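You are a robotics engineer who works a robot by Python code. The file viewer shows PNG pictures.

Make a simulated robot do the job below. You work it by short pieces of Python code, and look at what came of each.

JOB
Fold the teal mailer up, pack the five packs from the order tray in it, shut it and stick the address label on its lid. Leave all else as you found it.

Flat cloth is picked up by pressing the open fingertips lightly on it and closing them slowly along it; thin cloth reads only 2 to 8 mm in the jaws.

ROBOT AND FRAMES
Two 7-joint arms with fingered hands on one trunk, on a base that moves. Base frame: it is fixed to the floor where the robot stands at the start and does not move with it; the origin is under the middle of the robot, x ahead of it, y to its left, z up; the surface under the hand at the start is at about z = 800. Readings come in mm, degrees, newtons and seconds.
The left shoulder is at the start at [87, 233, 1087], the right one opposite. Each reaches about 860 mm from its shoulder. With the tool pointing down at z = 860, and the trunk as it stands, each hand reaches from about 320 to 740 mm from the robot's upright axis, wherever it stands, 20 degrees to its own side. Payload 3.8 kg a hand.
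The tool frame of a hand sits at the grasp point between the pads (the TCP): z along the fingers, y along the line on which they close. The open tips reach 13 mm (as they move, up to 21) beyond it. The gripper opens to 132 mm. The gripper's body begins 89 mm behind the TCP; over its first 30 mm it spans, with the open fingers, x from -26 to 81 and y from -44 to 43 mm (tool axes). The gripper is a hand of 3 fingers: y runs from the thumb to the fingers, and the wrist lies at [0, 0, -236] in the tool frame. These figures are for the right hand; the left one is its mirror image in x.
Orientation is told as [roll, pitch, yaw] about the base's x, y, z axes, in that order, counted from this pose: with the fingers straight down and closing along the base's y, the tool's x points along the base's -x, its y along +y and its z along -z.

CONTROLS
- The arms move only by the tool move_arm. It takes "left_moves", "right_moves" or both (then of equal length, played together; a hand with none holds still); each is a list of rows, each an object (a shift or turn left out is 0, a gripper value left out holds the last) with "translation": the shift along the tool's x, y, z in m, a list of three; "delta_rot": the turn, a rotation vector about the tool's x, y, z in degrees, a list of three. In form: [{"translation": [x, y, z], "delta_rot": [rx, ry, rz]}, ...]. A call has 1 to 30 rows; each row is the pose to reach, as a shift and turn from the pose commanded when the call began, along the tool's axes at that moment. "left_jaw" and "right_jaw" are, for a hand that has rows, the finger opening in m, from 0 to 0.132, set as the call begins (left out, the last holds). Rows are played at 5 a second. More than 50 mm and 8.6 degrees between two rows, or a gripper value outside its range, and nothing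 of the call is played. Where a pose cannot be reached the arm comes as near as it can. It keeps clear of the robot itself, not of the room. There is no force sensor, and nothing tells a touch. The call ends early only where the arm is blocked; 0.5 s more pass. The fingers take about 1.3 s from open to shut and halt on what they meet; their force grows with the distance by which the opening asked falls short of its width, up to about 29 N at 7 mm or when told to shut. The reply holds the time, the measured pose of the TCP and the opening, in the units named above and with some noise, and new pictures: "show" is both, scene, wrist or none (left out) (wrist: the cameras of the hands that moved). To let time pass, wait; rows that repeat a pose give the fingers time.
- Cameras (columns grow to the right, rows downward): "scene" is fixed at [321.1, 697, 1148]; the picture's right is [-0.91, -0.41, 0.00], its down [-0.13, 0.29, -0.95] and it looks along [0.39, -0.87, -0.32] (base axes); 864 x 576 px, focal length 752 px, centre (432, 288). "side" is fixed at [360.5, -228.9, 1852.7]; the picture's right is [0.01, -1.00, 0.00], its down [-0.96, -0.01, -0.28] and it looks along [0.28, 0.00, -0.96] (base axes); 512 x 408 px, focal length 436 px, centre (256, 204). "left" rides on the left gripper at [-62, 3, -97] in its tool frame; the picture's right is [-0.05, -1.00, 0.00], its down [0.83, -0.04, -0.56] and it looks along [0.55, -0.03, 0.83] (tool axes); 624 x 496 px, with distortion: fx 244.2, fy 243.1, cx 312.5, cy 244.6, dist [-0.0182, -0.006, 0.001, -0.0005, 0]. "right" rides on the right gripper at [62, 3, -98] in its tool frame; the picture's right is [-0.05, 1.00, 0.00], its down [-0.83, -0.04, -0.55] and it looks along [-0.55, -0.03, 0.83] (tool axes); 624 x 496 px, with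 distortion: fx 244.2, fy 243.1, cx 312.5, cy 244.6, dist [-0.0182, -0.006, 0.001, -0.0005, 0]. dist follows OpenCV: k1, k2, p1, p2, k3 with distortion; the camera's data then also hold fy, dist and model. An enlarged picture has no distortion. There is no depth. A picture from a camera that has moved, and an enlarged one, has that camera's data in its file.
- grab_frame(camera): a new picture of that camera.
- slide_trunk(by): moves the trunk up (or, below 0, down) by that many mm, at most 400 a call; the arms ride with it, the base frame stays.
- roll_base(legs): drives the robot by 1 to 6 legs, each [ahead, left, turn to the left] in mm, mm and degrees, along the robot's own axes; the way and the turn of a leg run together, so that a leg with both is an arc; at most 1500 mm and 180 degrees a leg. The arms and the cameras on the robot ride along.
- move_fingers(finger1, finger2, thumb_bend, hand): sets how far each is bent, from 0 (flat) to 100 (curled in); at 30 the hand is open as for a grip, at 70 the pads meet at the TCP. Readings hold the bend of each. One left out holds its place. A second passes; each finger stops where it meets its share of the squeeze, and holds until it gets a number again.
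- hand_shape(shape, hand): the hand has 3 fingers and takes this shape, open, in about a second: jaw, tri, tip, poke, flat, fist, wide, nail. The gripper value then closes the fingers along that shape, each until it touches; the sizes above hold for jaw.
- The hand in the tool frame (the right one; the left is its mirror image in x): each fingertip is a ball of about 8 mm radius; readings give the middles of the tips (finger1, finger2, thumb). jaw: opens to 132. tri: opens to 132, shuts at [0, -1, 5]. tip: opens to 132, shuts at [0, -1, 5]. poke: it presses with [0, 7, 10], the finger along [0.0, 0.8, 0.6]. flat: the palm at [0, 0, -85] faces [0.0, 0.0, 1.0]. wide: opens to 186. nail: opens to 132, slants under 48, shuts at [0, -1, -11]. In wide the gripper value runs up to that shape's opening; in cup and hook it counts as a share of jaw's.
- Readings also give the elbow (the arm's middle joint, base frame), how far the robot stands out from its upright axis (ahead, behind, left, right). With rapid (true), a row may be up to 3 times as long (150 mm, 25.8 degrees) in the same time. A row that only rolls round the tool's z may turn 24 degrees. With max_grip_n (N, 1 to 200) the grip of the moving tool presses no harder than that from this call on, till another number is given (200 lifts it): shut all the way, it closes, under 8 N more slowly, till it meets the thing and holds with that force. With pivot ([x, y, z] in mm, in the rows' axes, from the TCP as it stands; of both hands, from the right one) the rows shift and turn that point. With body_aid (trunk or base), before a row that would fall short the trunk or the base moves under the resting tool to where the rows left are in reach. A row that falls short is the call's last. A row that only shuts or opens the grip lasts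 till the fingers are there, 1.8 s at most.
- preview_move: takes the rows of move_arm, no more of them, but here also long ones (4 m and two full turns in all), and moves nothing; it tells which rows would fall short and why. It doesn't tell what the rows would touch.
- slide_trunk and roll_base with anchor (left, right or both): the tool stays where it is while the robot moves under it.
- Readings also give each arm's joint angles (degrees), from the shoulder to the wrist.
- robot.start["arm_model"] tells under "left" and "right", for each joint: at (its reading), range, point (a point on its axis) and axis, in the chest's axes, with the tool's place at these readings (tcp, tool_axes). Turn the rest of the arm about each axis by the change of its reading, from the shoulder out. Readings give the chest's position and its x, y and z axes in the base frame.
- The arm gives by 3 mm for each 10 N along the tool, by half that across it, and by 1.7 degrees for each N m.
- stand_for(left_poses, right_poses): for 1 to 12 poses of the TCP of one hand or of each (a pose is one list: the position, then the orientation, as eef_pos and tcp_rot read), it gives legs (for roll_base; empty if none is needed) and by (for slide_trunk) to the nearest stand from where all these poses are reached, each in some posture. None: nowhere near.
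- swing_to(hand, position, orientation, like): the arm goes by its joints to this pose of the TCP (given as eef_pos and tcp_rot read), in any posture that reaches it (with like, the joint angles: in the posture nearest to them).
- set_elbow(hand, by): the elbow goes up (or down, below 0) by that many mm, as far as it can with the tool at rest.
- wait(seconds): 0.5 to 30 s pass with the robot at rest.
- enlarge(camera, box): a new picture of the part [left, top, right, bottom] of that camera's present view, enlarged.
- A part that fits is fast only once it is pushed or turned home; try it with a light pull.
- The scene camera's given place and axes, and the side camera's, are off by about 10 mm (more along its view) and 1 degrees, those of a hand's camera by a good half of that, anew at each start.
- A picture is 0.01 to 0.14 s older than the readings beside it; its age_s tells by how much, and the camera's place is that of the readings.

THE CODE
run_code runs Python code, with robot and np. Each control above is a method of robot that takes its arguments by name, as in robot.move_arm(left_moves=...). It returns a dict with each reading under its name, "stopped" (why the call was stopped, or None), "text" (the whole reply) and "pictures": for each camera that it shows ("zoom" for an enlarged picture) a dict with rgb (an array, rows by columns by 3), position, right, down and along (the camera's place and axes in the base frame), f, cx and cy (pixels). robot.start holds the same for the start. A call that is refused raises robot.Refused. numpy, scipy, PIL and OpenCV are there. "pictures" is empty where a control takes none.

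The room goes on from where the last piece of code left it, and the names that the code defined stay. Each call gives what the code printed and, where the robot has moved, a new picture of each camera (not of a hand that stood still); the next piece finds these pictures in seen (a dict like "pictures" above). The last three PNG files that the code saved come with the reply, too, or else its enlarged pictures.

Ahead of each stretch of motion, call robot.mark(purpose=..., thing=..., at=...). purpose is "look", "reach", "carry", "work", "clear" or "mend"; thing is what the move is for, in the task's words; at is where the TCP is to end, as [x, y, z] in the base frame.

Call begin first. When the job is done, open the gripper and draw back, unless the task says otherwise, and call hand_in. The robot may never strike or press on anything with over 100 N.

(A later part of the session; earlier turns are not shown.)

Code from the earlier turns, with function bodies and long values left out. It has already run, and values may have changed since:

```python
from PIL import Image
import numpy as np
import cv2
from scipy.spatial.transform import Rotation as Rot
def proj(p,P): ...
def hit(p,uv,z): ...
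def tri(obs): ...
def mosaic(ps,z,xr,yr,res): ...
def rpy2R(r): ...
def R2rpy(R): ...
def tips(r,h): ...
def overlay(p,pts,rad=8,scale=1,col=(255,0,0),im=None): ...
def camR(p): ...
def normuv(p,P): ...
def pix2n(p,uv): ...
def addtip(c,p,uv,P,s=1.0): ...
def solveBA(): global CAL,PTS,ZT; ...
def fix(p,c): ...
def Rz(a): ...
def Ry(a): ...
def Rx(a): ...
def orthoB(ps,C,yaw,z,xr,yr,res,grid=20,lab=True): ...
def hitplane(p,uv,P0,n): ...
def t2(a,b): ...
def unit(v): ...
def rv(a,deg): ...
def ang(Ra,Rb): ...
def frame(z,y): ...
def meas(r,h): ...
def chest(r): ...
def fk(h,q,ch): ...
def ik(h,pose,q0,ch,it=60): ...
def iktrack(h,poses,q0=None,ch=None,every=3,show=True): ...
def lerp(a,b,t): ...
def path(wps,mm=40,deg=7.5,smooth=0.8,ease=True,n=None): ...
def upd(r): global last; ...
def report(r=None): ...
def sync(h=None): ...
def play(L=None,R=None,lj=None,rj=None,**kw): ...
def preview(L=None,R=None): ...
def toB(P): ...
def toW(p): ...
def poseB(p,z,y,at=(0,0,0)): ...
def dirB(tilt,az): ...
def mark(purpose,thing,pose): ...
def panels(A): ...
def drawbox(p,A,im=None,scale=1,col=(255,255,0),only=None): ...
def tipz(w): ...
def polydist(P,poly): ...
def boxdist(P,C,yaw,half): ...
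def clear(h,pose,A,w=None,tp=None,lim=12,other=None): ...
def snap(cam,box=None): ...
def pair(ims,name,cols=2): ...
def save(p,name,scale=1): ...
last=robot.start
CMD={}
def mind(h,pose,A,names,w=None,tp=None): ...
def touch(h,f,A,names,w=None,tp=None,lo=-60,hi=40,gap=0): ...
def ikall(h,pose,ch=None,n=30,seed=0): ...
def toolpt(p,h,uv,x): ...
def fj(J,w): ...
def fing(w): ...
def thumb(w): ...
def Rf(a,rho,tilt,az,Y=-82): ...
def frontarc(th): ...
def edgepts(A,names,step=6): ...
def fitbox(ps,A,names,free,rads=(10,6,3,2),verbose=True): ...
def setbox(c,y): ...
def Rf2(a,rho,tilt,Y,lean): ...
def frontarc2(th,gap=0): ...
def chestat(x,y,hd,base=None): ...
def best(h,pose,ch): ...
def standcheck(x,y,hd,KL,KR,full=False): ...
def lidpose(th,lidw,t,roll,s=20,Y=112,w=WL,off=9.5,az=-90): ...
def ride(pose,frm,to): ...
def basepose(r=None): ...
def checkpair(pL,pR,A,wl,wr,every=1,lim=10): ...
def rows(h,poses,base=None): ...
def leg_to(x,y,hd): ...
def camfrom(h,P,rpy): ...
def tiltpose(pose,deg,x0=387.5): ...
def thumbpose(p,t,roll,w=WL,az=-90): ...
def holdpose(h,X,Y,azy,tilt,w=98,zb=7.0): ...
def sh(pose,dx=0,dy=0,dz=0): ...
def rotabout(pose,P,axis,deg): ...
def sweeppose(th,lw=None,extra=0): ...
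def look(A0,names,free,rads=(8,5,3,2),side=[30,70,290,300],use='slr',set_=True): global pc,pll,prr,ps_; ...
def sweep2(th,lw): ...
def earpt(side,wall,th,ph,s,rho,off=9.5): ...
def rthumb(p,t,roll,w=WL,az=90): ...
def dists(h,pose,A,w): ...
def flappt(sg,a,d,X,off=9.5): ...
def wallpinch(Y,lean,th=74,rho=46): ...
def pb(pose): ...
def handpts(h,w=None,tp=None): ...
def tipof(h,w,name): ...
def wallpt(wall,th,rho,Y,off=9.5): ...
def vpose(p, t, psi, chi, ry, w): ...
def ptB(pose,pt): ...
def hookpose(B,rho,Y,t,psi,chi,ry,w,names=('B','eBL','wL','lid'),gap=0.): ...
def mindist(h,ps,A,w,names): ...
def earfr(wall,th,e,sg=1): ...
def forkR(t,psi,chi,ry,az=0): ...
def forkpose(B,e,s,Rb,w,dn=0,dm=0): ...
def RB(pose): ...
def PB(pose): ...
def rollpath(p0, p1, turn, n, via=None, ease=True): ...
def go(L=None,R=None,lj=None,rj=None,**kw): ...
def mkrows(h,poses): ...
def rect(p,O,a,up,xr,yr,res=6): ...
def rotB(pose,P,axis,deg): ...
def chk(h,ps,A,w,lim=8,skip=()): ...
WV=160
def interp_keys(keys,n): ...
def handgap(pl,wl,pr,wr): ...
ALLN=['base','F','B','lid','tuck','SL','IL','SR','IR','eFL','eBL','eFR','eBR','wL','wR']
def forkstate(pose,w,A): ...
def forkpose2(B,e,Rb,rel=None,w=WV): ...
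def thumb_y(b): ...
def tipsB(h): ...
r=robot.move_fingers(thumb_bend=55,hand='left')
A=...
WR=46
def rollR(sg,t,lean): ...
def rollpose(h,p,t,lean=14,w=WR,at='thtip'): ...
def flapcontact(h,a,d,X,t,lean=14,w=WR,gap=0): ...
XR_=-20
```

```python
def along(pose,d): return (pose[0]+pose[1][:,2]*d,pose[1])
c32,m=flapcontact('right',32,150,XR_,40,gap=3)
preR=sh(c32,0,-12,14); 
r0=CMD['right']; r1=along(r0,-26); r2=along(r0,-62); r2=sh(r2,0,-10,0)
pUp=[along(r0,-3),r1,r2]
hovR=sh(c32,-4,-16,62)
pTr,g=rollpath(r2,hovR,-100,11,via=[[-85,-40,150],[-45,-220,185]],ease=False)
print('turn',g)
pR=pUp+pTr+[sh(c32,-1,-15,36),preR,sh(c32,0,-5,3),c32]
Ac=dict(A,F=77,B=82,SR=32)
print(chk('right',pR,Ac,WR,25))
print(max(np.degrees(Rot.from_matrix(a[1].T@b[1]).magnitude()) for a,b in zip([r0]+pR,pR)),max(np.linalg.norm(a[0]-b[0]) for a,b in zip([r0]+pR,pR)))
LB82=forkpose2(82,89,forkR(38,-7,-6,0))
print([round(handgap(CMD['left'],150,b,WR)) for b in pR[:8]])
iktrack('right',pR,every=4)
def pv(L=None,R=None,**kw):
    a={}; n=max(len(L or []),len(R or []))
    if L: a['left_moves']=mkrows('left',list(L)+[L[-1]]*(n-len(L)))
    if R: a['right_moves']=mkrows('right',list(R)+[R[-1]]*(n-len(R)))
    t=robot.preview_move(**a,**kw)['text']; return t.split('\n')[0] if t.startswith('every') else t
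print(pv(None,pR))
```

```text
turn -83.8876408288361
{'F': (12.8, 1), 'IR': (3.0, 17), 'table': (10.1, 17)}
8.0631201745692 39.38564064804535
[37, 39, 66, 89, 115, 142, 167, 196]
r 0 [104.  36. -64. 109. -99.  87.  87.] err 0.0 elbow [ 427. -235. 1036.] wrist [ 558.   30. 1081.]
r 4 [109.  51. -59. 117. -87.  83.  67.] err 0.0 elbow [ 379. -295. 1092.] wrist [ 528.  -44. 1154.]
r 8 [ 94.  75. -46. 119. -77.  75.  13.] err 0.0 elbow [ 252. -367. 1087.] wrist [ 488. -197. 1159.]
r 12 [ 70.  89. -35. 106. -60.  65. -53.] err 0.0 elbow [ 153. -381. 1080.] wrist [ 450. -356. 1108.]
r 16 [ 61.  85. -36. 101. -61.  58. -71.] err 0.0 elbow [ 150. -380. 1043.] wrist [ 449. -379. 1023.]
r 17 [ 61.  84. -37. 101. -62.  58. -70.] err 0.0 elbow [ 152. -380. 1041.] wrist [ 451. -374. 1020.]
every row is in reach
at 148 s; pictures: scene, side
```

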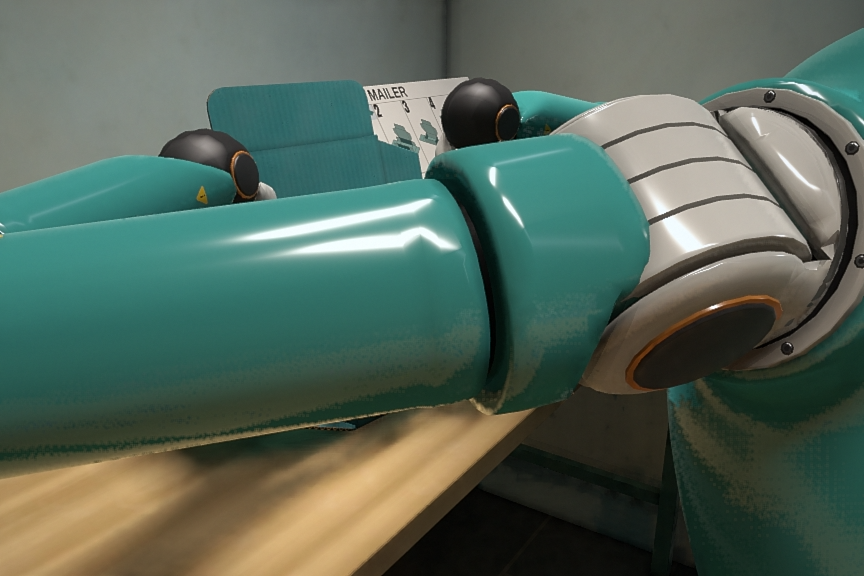

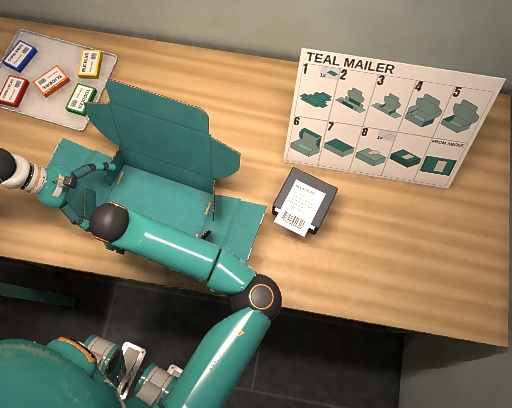

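```python
pR=pUp+pTr+[sh(c32,-1,-15,36),preR]
pL=[CMD['left']]*3+[lerp(CMD['left'],LB82,u) for u in (0.25,0.5,0.75,1)]
mark('reach','right side flap',preR)
r=go(pL,pR,rj=WR,max_grip_n=200)
print(r['left_bend'],r['left_fingertips'],r['right_grip_width'])
A=look(dict(A,F=77,B=82,SR=32,SL=31),ALLN,['x','y','yaw','F','B','lid','SL','SR','eFL','eBL','eFR','eBR'],rads=(10,6,3,2),use='slr',side=[10,40,300,300])
print(tipsB('left'),tipsB('right'))
```

```text
[17.0, 16.0, 34.0] [[-12.1, 86.8, -3.1], [11.5, 88.8, -3.8], [0.5, -52.0, 8.5]] 45.9
fit [665.6  12.5 799. ] -18.93 {'F': 80.7, 'B': 82.3, 'lid': -3.6, 'eBL': 85.5, 'eFL': 64.7, 'eBR': 72.8, 'eFR': 67.8, 'SR': 29.3, 'SL': 28.9, 'IL': 0.0} inl 585 of 691
[array([ 37.8, 113.5,  78.5]), array([ 37.2, 132.5,  64.5]), array([-99. ,  94. ,  56.9])] [array([  -8.3, -322.7,   33.5]), array([ -32.1, -317.9,   29.3]), array([ -21.2, -273.1,   73. ])]
at 152 s; pictures: scene, right, left, side, a.png, b.png
```

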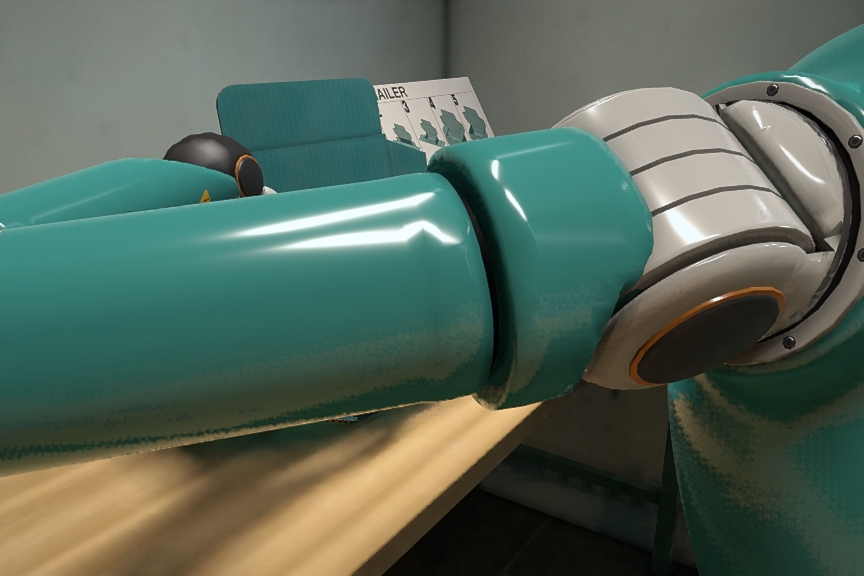

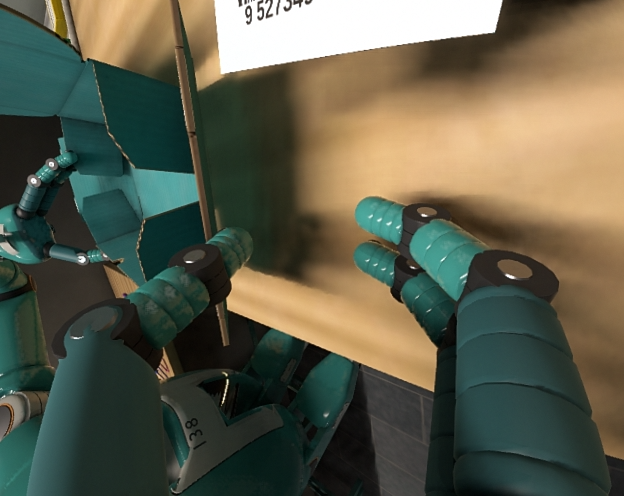

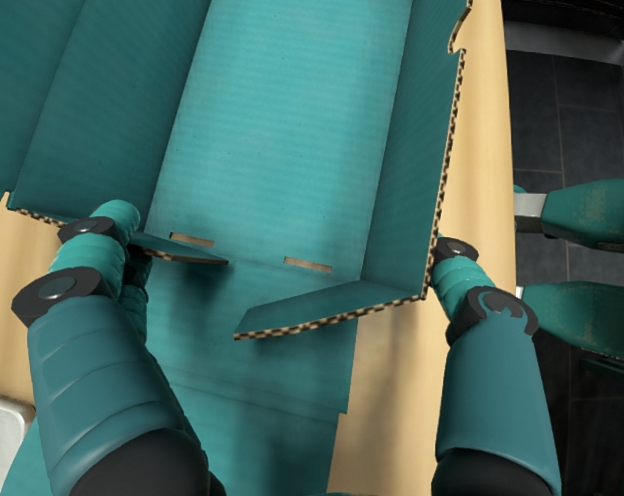

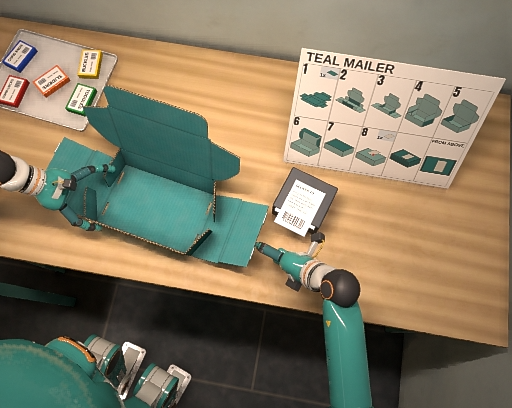

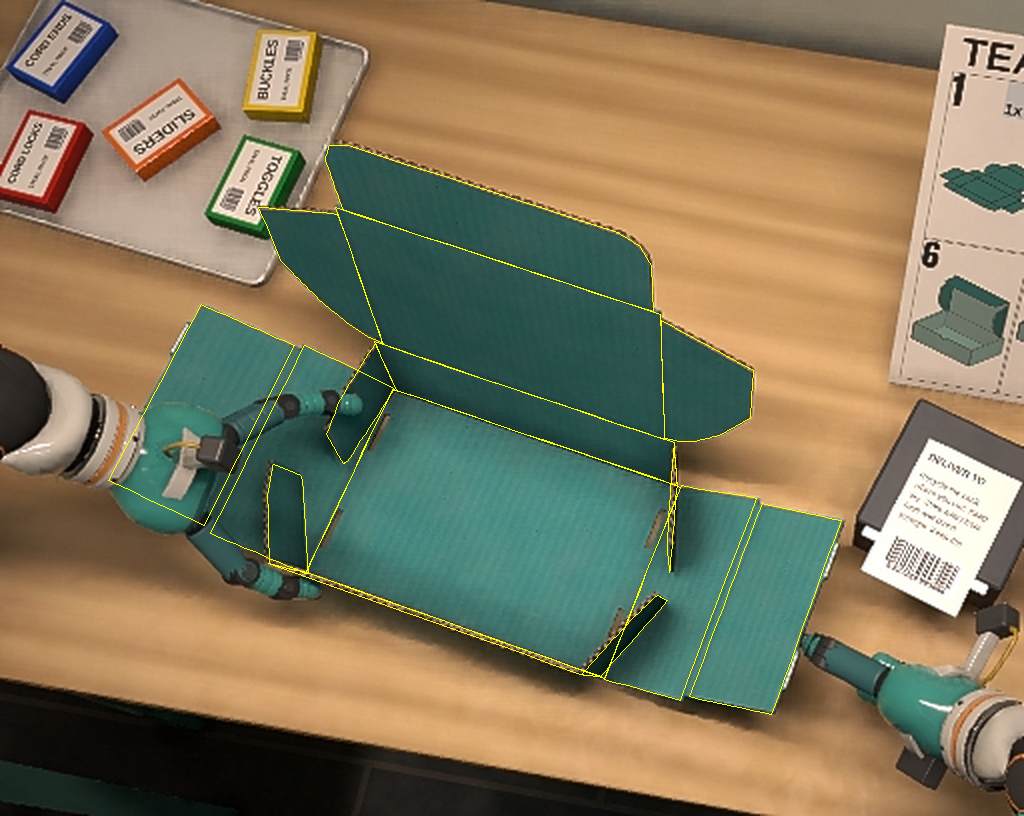

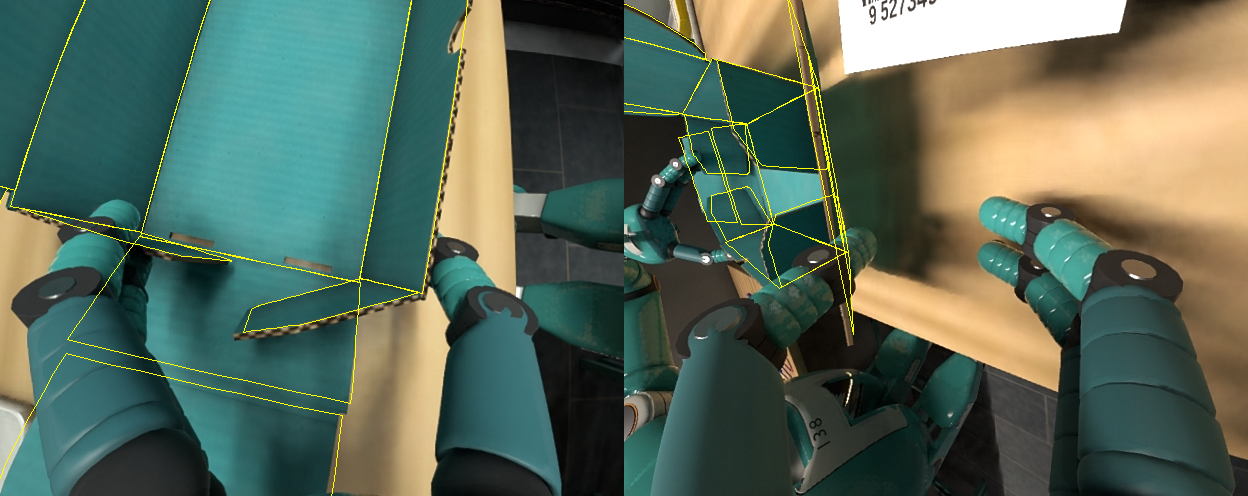

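```python
r=robot.move_fingers(thumb_bend=52,hand='left'); upd(r); print(r['left_bend'],r['left_fingertips'])
keys=[(31,150,40,2),(36,149,40,0),(43,147,40,0),(50,145,40,0),(57,143,40,0)]
pR=[flapcontact('right',a,d,XR_,t,gap=g)[0] for a,d,t,g in keys]
pR=[lerp(CMD['right'],pR[0],0.5)]+pR
print(chk('right',pR,dict(A,SR=20),WR,20))
mark('work','right side wall of the mailer',pR[-1])
r=go(None,pR)
print(r['left_bend'],r['left_fingertips'])
A=look(dict(A,F=77,SR=55,IR=3,eFR=78,eBR=82),ALLN,['x','y','yaw','F','B','SL','SR','IR','eFL','eBL','eFR','eBR'],rads=(12,8,5,3,2),use='slr',side=[10,40,300,300])
print(tipsB('left'),tipsB('right'))
```

```text
[17.0, 16.0, 35.0] [[-12.1, 86.8, -3.1], [11.5, 88.8, -3.8], [0.1, -58.1, 3.8]]
{'IR': (-2.7, 4), 'table': (8.8, 1)}
[17.0, 16.0, 36.0] [[-12.1, 86.8, -3.1], [11.5, 88.8, -3.8], [-0.2, -58.5, 3.4]]
fit [663.6  13.4 799. ] -18.8 {'F': 78.6, 'B': 81.7, 'lid': -3.6, 'eBL': 85.9, 'eFL': 66.1, 'eBR': 80.3, 'eFR': 78.3, 'SR': 56.7, 'SL': 27.4, 'IL': 0.0, 'IR': 3.6} inl 552 of 656
[array([ 40.3, 113.2,  78.6]), array([ 39.8, 132.3,  64.6]), array([-103.5,   95.7,   61.2])] [array([  -7.2, -262.7,   73.3]), array([ -31. , -257.8,   69.1]), array([ -19.9, -213.1,  112.8])]
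at 154 s; pictures: scene, right, left, side, a.png, b.png
```

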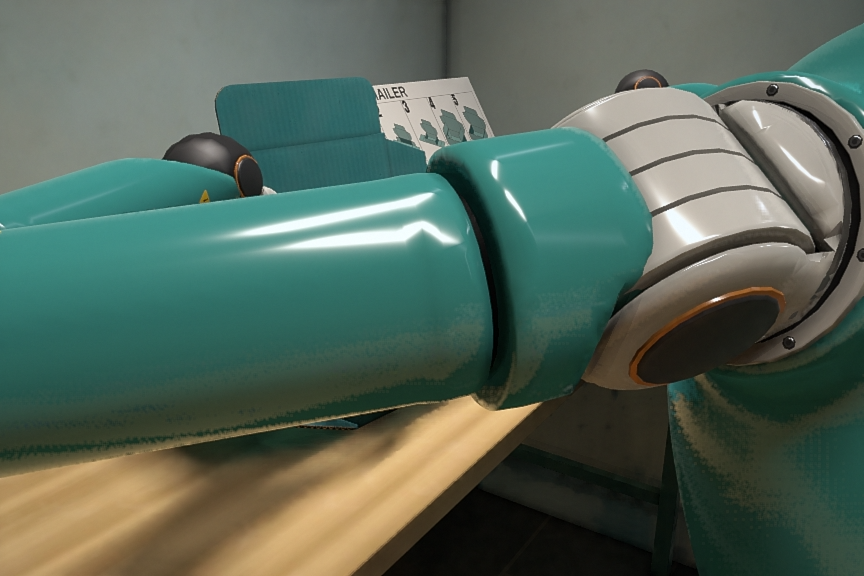

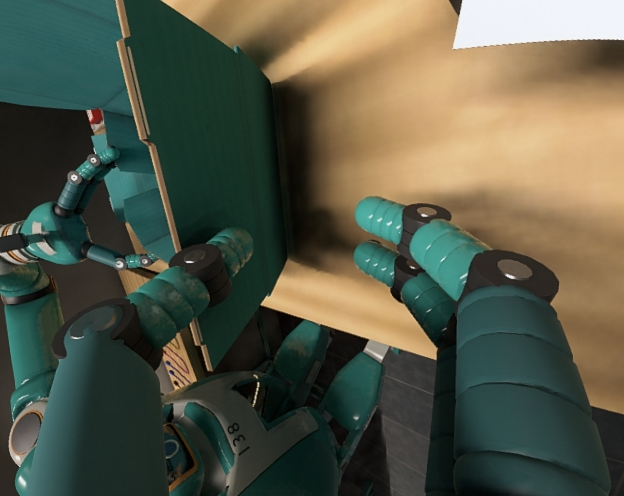

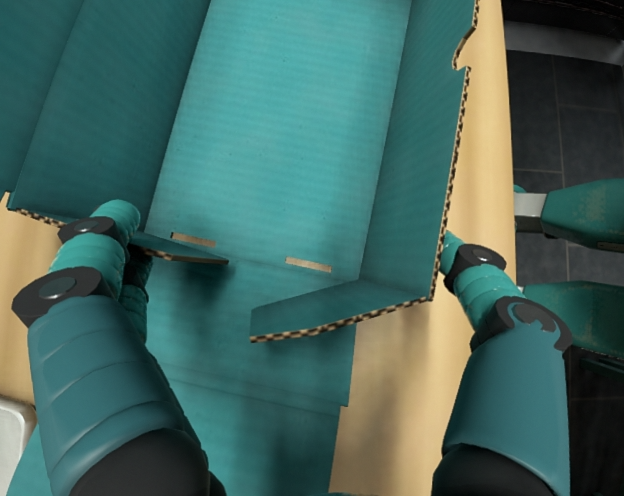

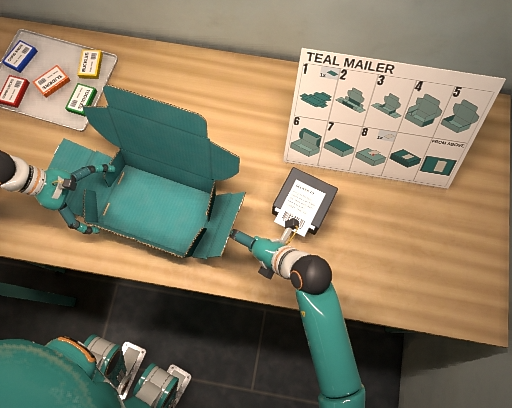

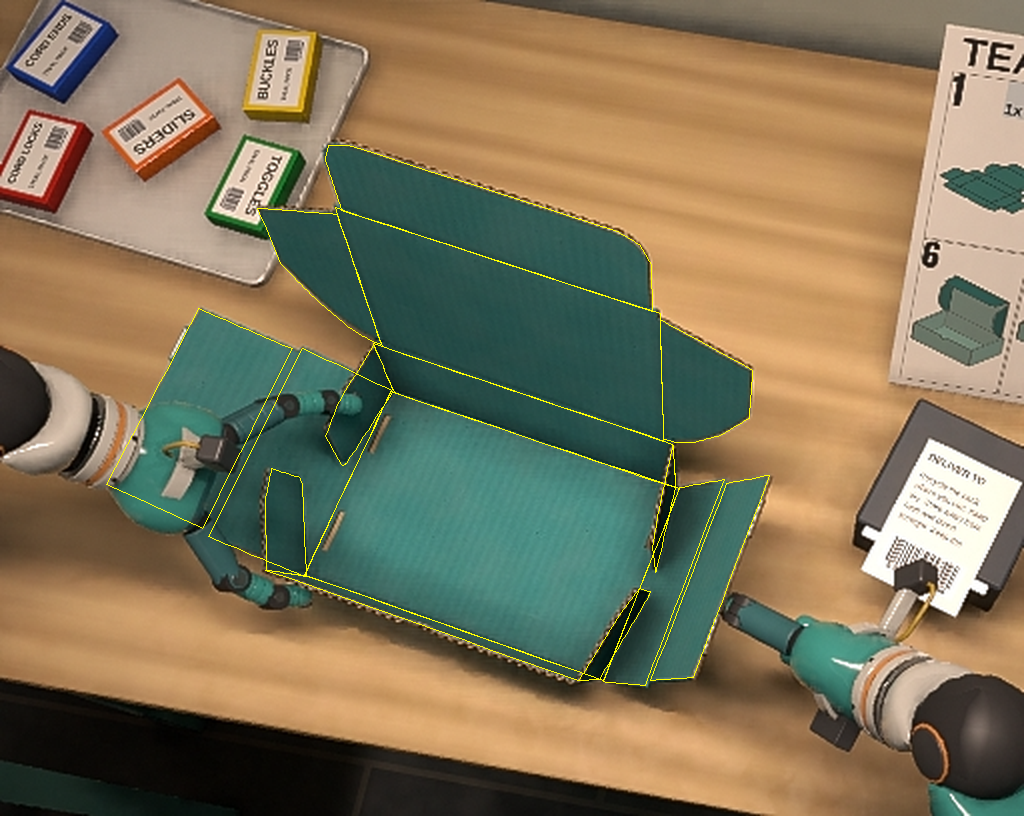

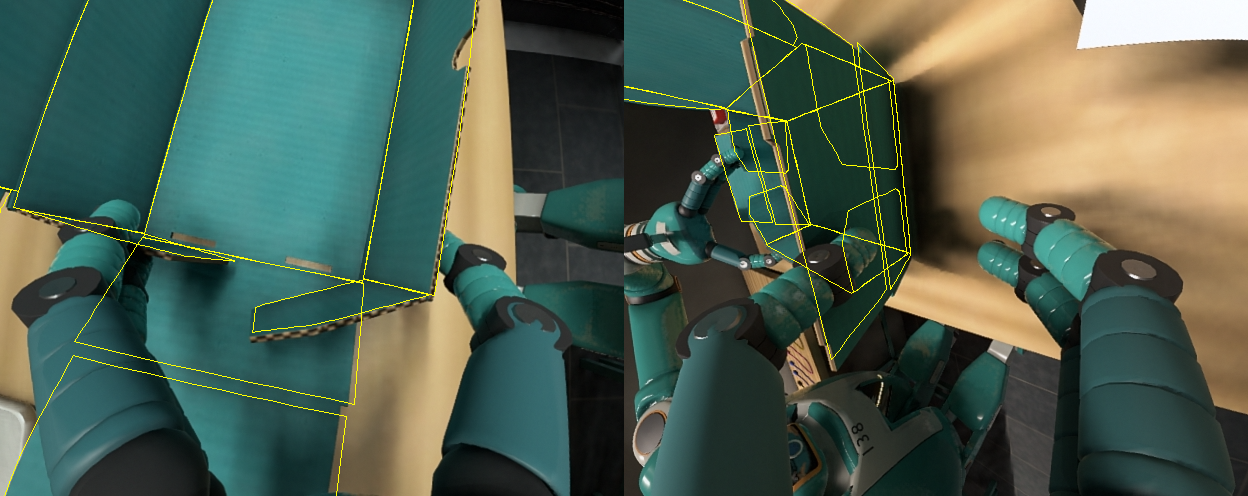

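```python
O,a,up,m=earfr('B',A['B'],A['eBL']); p=ptB(CMD['left'],tipof('left',WV,'f1tip'))-O; REL=np.array([p@a,p@up,p@m]); print(REL)
keys=[(64,141,39),(71,139,38),(77,137,37),(82,136,36),(86,135,36)]
pR=[flapcontact('right',a,d,XR_,t)[0] for a,d,t in keys]
pL=[CMD['left']]*4+[forkpose2(B,e,forkR(38,ps_,ch_,0)) for B,e,ps_,ch_ in ((84,86.5,-6.5,-6.3),(86,87,-6,-6.6),(88,87.5,-5.5,-6.8),(90,88,-5,-7))]
print(chk('right',pR,dict(A,SR=20,B=90),WR,25),pb(pL[-1]))
mark('work','right side wall, back wall and front wall of the mailer',pR[-1])
r=go(pL,pR)
print(r['left_bend'],r['left_fingertips'])
r=robot.move_fingers(thumb_bend=62,hand='left'); upd(r); print(r['left_bend'],r['left_fingertips'])
A=look(dict(A,F=84,B=89,SR=83,IR=7,eFR=88,eBR=89,SL=24),ALLN,['x','y','yaw','F','B','SL','SR','IR','eFL','eBL','eFR','eBR'],rads=(12,8,5,3,2),use='slr',side=[10,40,300,300])
print(tipsB('left'),tipsB('right'))
```

```text
[ 49.38  70.35 -11.65]
{'IR': (16.8, 0)} P[-56.4 107.2  62.5] x[-0.12  0.78 -0.62] y[ 0.99  0.15 -0.01] z[ 0.09 -0.61 -0.79]
[17.0, 16.0, 36.0] [[-11.0, 87.8, -3.2], [11.5, 88.8, -3.8], [-0.2, -58.5, 3.4]]
[15.0, 21.0, 63.0] [[-11.8, 90.9, -4.3], [12.0, 84.2, -0.3], [-0.2, -16.1, 1.1]]
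fit [664.7  15.  799. ] -20.39 {'F': 80.1, 'B': 91.4, 'lid': -3.6, 'eBL': 89.8, 'eFL': 65.5, 'eBR': 93.8, 'eFR': 94.1, 'SR': 72.3, 'SL': 21.0, 'IL': 0.0, 'IR': 27.6} inl 159 of 198
[array([ 30.6, 113.7,  71.3]), array([ 20.9, 128.4,  53.4]), array([-75.9, 100.3,  60.7])] [array([  -3.8, -201.3,   97.5]), array([ -27.8, -197.3,   93. ]), array([ -17.5, -148.3,  134.2])]
at 158 s; pictures: scene, right, left, side, a.png, b.png
```

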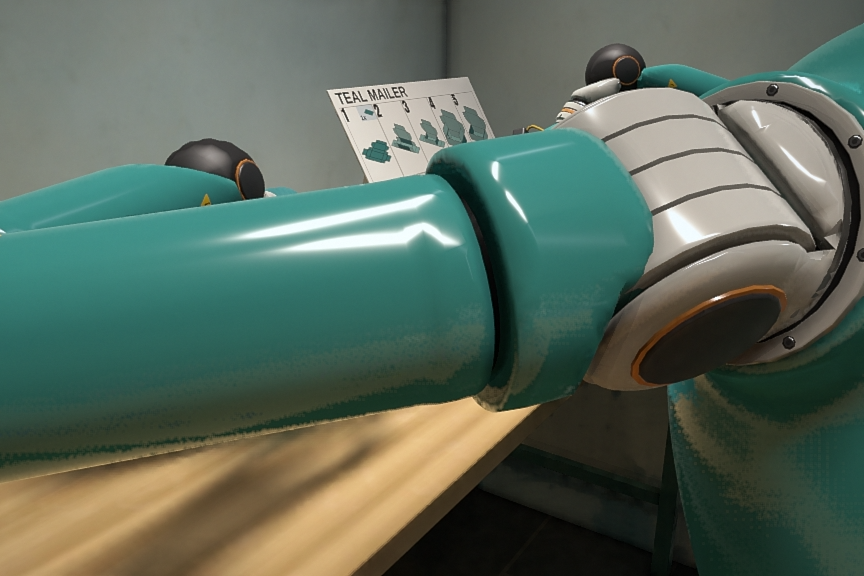

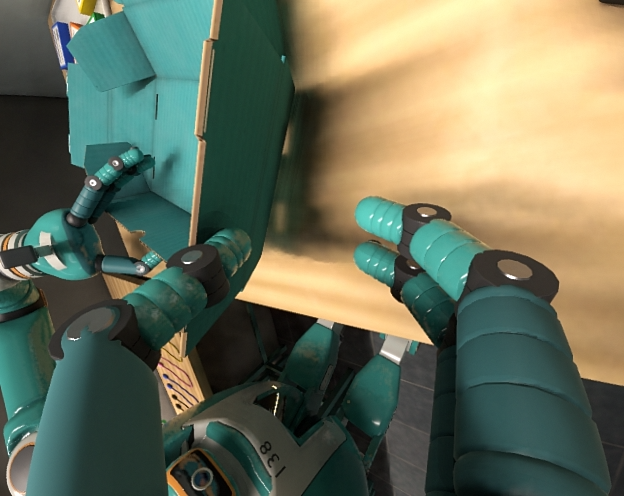

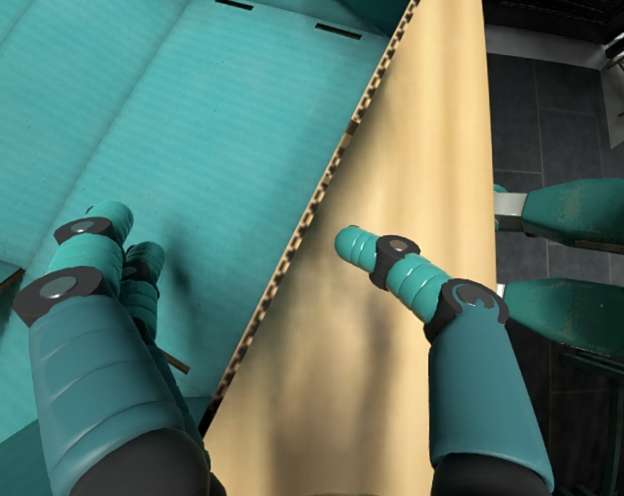

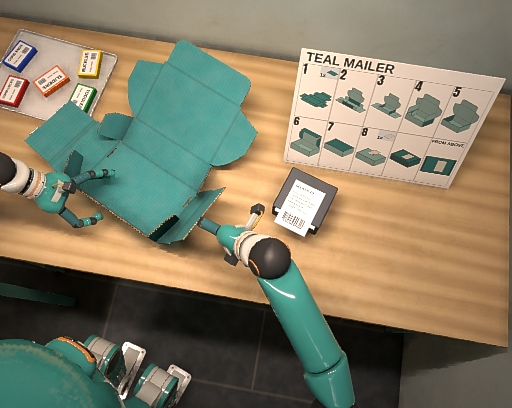

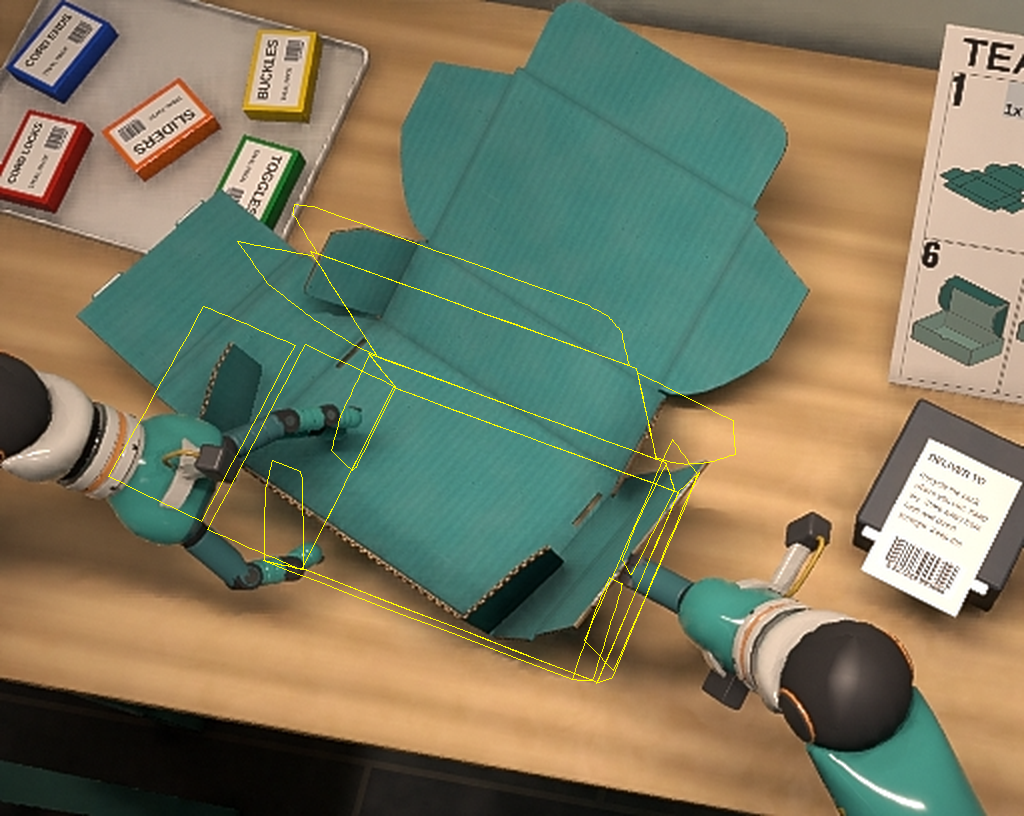

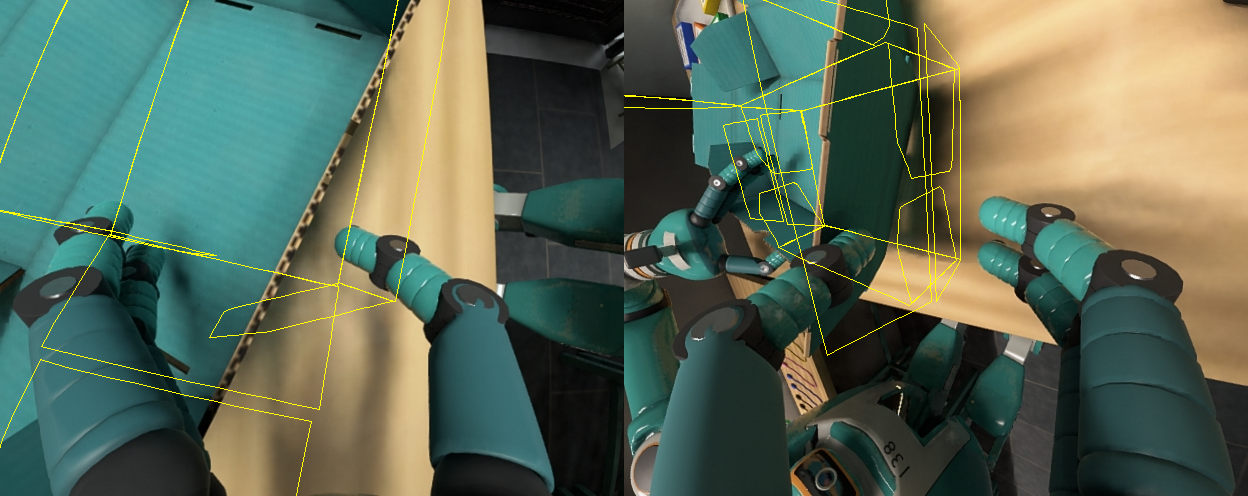

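```python
ps_=snap('side',[0,30,290,290])
# rough pose from base corners seen in the last enlarged picture (box [10,40,300,300] at 2x)
pz=snap('side',[10,40,300,300]); print(pz['rgb'].shape)
for uv in [(378,317),(614,462+18)]:
    print(hit(pz,(uv[0]/2,uv[1]/2),802))
BLc=np.array(hit(pz,(378/2,317/2),802)); BRc=np.array(hit(pz,(614/2,480/2),802))
d=BLc-BRc; yaw=np.degrees(np.arctan2(d[1],d[0]))-90; C=(BLc+BRc)/2-Rz(yaw)@np.array([82,0,0]); print(np.linalg.norm(d),yaw,C)
setbox(np.array([C[0],C[1],799.]),yaw)
A=dict(F=66,B=40,lid=-3,eBL=67,eFL=66,eBR=73,eFR=72,SR=60,IR=4,SL=28,IL=0)
A=look(A,ALLN,['x','y','yaw','F','B','SL','SR','IR','eFL','eBL','eFR','eBR'],rads=(20,12,8,5,3,2),use='slr',side=[10,30,300,290])
```

```text
(408, 512, 3)
[847.66 122.81 802.  ]
[707.18 -79.8  802.  ]
246.5448651229131 -34.73603953787929 [710.03  68.23 802.  ]
fit [709.9  66.  799. ] -34.39 {'F': 61.9, 'B': 30.0, 'lid': -3.0, 'eBL': 66.0, 'eFL': 69.7, 'eBR': 71.9, 'eFR': 86.5, 'SR': 66.1, 'IR': -12.5, 'SL': 29.7, 'IL': 0.0} inl 352 of 434
at 158 s; pictures: a.png, b.png
```

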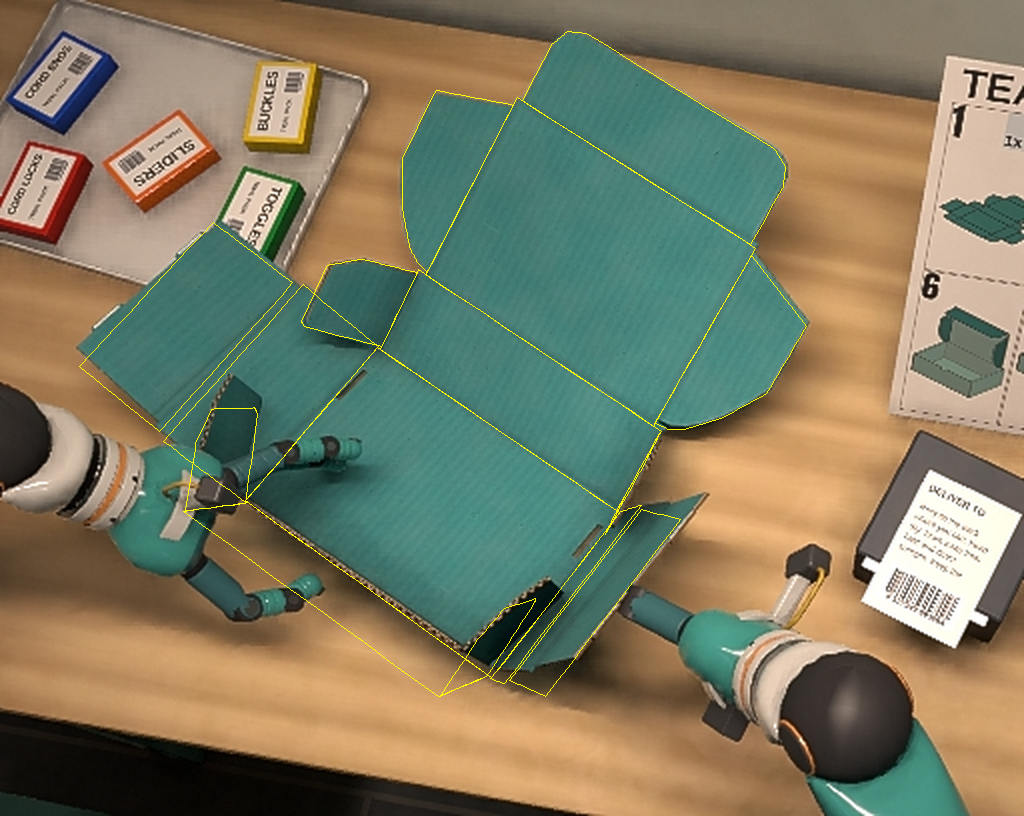

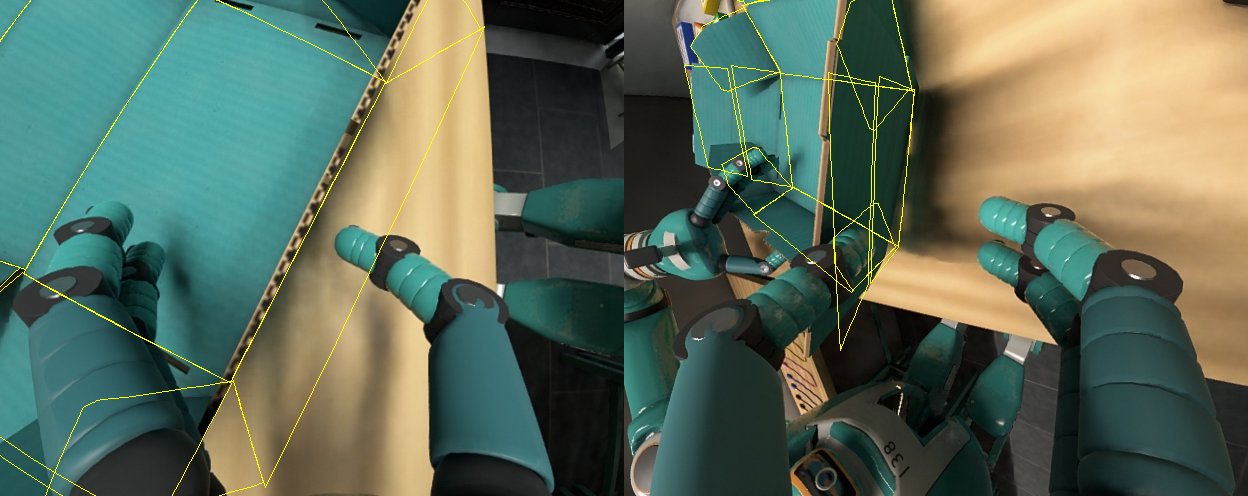

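```python
print(panels(dict(A,tilt=10))['base'].round(1)); print(panels(dict(A,roll=10))['base'].round(1))
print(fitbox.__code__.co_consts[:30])
```

```text
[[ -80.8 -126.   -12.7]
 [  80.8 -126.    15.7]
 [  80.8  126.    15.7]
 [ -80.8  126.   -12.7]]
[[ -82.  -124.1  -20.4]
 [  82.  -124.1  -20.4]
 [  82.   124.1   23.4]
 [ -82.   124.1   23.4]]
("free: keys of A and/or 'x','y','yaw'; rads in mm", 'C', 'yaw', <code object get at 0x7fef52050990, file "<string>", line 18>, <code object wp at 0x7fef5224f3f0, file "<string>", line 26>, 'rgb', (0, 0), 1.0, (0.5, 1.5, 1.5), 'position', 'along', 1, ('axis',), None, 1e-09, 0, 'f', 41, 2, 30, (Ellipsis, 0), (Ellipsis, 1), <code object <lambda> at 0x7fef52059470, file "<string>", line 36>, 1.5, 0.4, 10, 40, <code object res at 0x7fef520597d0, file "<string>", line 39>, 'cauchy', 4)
at 158 s; pictures: none, as the robot has not moved
```

```python
A=dict(F=68,B=46,lid=-3,eBL=66,eFL=66,eBR=73,eFR=74,SR=58,IR=3,SL=28,IL=0,tilt=-16,tiltx=82,roll=0,rolly=126,dz=0)
print(panels(A)['base'].round(1))
A=look(A,ALLN,['x','y','yaw','tilt','F','B','SL','SR','eFL','eBL','eFR'],rads=(16,12,8,5),use='slr',side=[10,30,300,290])
A=look(A,ALLN,['x','y','yaw','tilt','roll','F','B','lid','SL','SR','IR','eFL','eBL','eFR','eBR'],rads=(8,5,3,2),use='slr',side=[10,30,300,290])
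pn=panels(A); print({k:round(pn[k][:,2].min(),1) for k in pn}); print(pn['base'].round(1))
```

```text
[[ -75.6 -126.    46.7]
 [  82.  -126.     1.5]
 [  82.   126.     1.5]
 [ -75.6  126.    46.7]]
fit [708.3  63.2 799. ] -33.19 {'F': 77.0, 'B': 38.7, 'lid': -3.0, 'eBL': 64.3, 'eFL': 66.2, 'eBR': 73.0, 'eFR': 77.9, 'SR': 57.4, 'IR': 3.0, 'SL': 25.8, 'IL': 0.0, 'tilt': -10.4, 'tiltx': 82.0, 'roll': 0.0, 'rolly': 126.0, 'dz': 0.0} inl 432 of 644
fit [708.8  62.7 799. ] -32.89 {'F': 76.4, 'B': 37.6, 'lid': -1.0, 'eBL': 64.9, 'eFL': 66.4, 'eBR': 75.0, 'eFR': 78.8, 'SR': 56.2, 'IR': 7.2, 'SL': 25.3, 'IL': 0.0, 'tilt': -10.6, 'tiltx': 82.0, 'roll': 0.5, 'rolly': 126.0, 'dz': 0.0} inl 553 of 625
{'base': np.float64(-0.6), 'F': np.float64(29.5), 'B': np.float64(-0.6), 'lid': np.float64(33.8), 'tuck': np.float64(104.2), 'eFL': np.float64(34.5), 'eBL': np.float64(2.8), 'wL': np.float64(36.8), 'SL': np.float64(1.3), 'IL': np.float64(37.1), 'eFR': np.float64(32.5), 'eBR': np.float64(0.8), 'wR': np.float64(34.9), 'SR': np.float64(-0.8), 'IR': np.float64(66.8)}
[[ -79.6 -126.    29.5]
 [  81.6 -126.    -0.6]
 [  82.   126.     1.5]
 [ -79.2  126.    31.5]]
at 158 s; pictures: a.png, b.png
```

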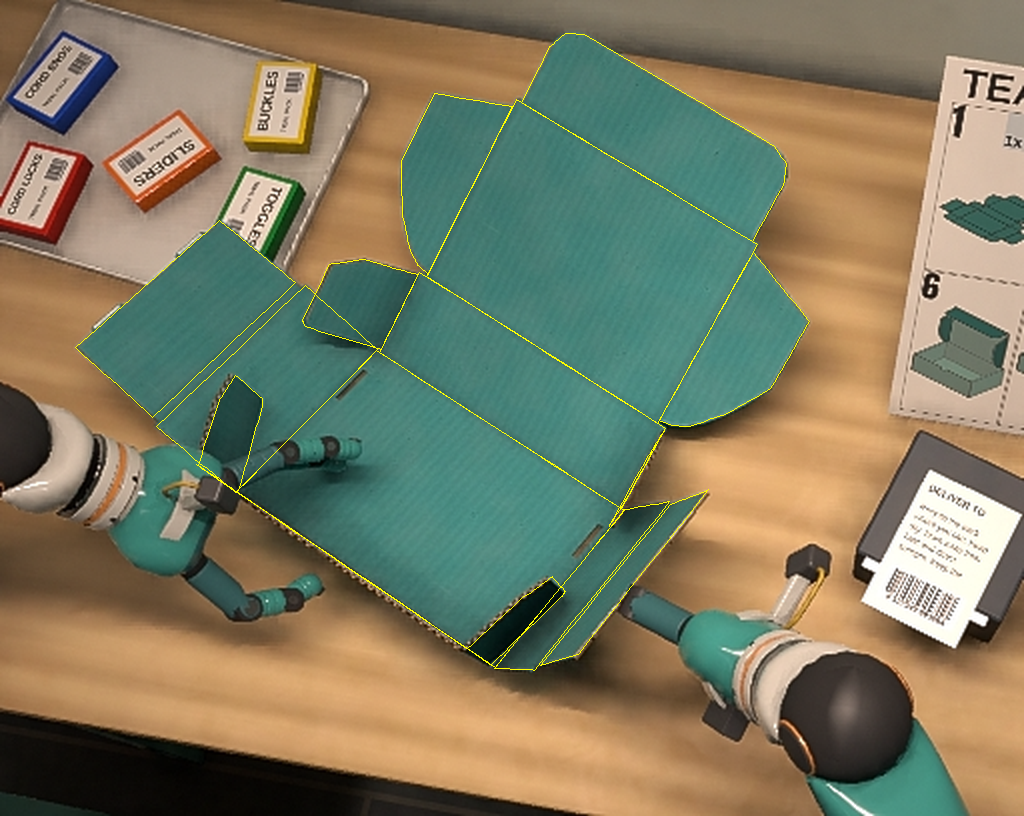

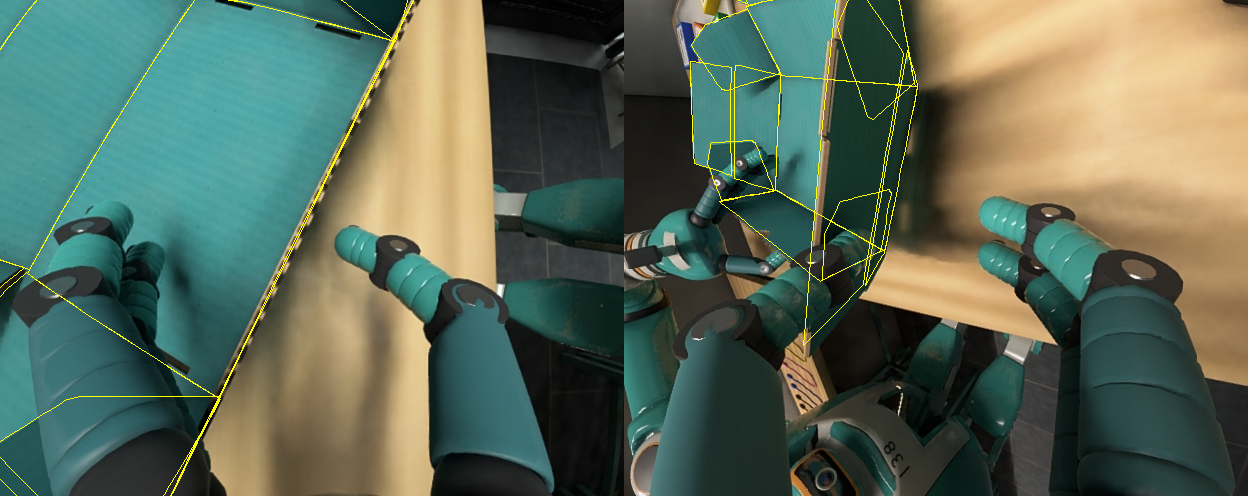

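```python
print(pb(meas(last,'left')),tipsB('left')); print({k:round(float(v),1) for k,v in dists('left',meas(last,'left'),A,160).items() if v<30})
print(pb(meas(last,'right')),{k:round(float(v),1) for k,v in dists('right',meas(last,'right'),A,WR).items() if v<30})
Pm=meas(last,'left'); pn=panels(A)
print('F in tool',np.array([Pm[1].T@(toW(p)-Pm[0]) for p in pn['F']]).round(0))
pr_=snap('right',[0,130,200,300]); ps_=snap('side',[35,140,125,240])
def toolgrid(p,Pm,x0,name,yr=(-110,110),zr=(-120,20),res=4.5):
    ys=np.arange(yr[0],yr[1],1/res); zs=np.arange(zr[0],zr[1],1/res)
    G=np.stack([np.full((len(zs),len(ys)),x0),np.tile(ys,(len(zs),1)),np.tile(zs[:,None],(1,len(ys)))],-1).reshape(-1,3)
    uv=np.array(proj(p,G@Pm[1].T+Pm[0])).reshape(len(zs),len(ys),2).astype(np.float32)
    im=np.clip(cv2.remap(p['rgb'],uv[...,0],uv[...,1],cv2.INTER_CUBIC)*1.5,0,255).astype(np.uint8)
    for y in range(-100,101,10):
        for z in range(-110,20,10): cv2.circle(im,(int((y-yr[0])*res),int((z-zr[0])*res)),2,(255,0,0) if (y%50==0 and z%50==0) else (255,255,0),-1)
    Image.fromarray(im).save(name)
toolgrid(pr_,Pm,-21,'a.png'); toolgrid(ps_,Pm,-21,'b.png'); save(pr_,'c.png')
```

```text
P[-92.3  24.6  61.3] x[-0.31  0.72 -0.62] y[ 0.92  0.39 -0.01] z[ 0.23 -0.58 -0.78] [array([-5.9, 53.7, 71.3]), array([-18.4,  65.9,  53.4]), array([-106.9,   17.6,   60.7])]
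{'base': 26.4, 'F': -0.6, 'eFL': 18.0}
P[   9.9 -240.7  117.7] x[0.98 0.1  0.2 ] y[ 0.2  -0.79 -0.59] z[ 0.09  0.61 -0.79] {'IR': 3.6}
F in tool [[-136.  -50.   54.]
 [ -91.  -45.  113.]
 [  85.   50.  -30.]
 [  40.   46.  -89.]]
at 158 s; pictures: a.png, b.png, c.png
```

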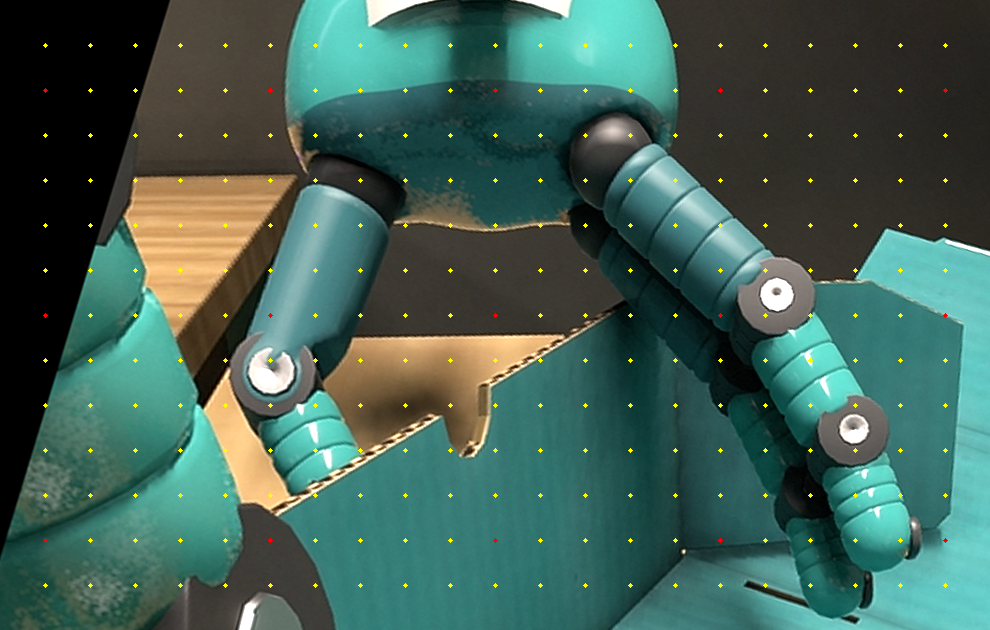

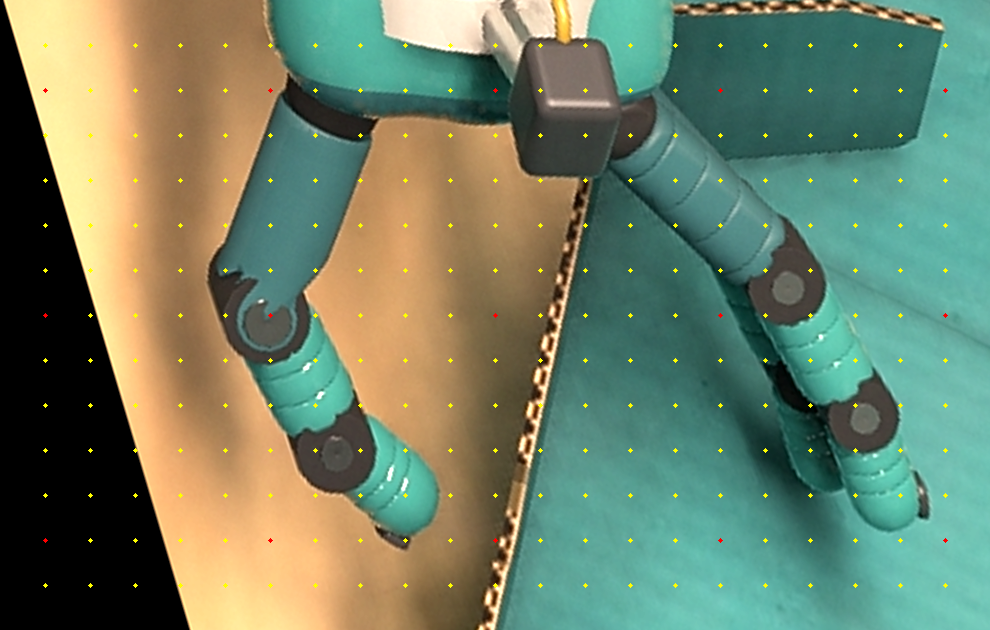

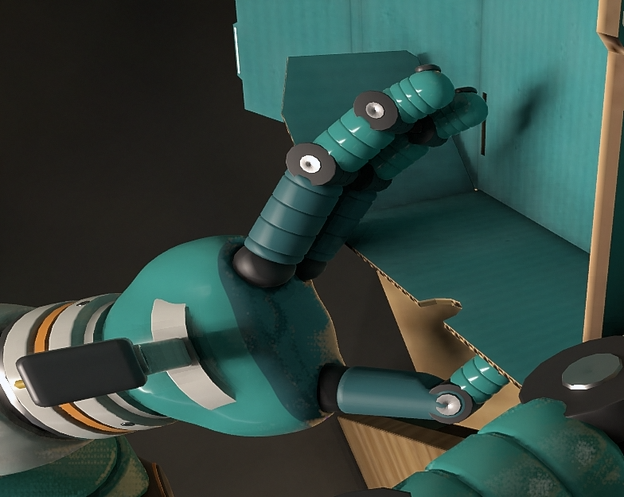

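```python
def wallframe(A):
    F=panels(A)['F']; O=(F[1]+F[2])/2; up=unit(F[0]-F[1]); Yv=unit(F[2]-F[1]); nin=np.cross(Yv,up)
    return O,up,Yv,nin
def Lfront(A,Y,rho,lean):
    O,up,Yv,nin=wallframe(A); l=np.radians(lean)
    z=-up*np.cos(l)-Yv*np.sin(l)
    return poseB(O+rho*up+Y*Yv,z,nin,at=(0,0,4))
Lpin=Lfront(A,38,40,36); print(pb(Lpin),wallframe(A)[3])
pL=path([CMD['left'],Lpin],deg=6.5)
print(len(pL),[ {k:round(float(v)) for k,v in dists('left',p_,A,w).items() if v<14} for p_,w in zip(pL,(110,70,34,34,34))])
print(pv(pL))
```

```text
P[-81.6  40.   74. ] x[ 0.03  0.81 -0.58] y[ 1.   -0.    0.05] z[ 0.04 -0.58 -0.81] [ 1.   -0.    0.05]
5 [{'F': 3}, {'F': 11}, {'F': 9}, {'F': 13}, {}]
every row is in reach
at 158 s; pictures: scene, side
```

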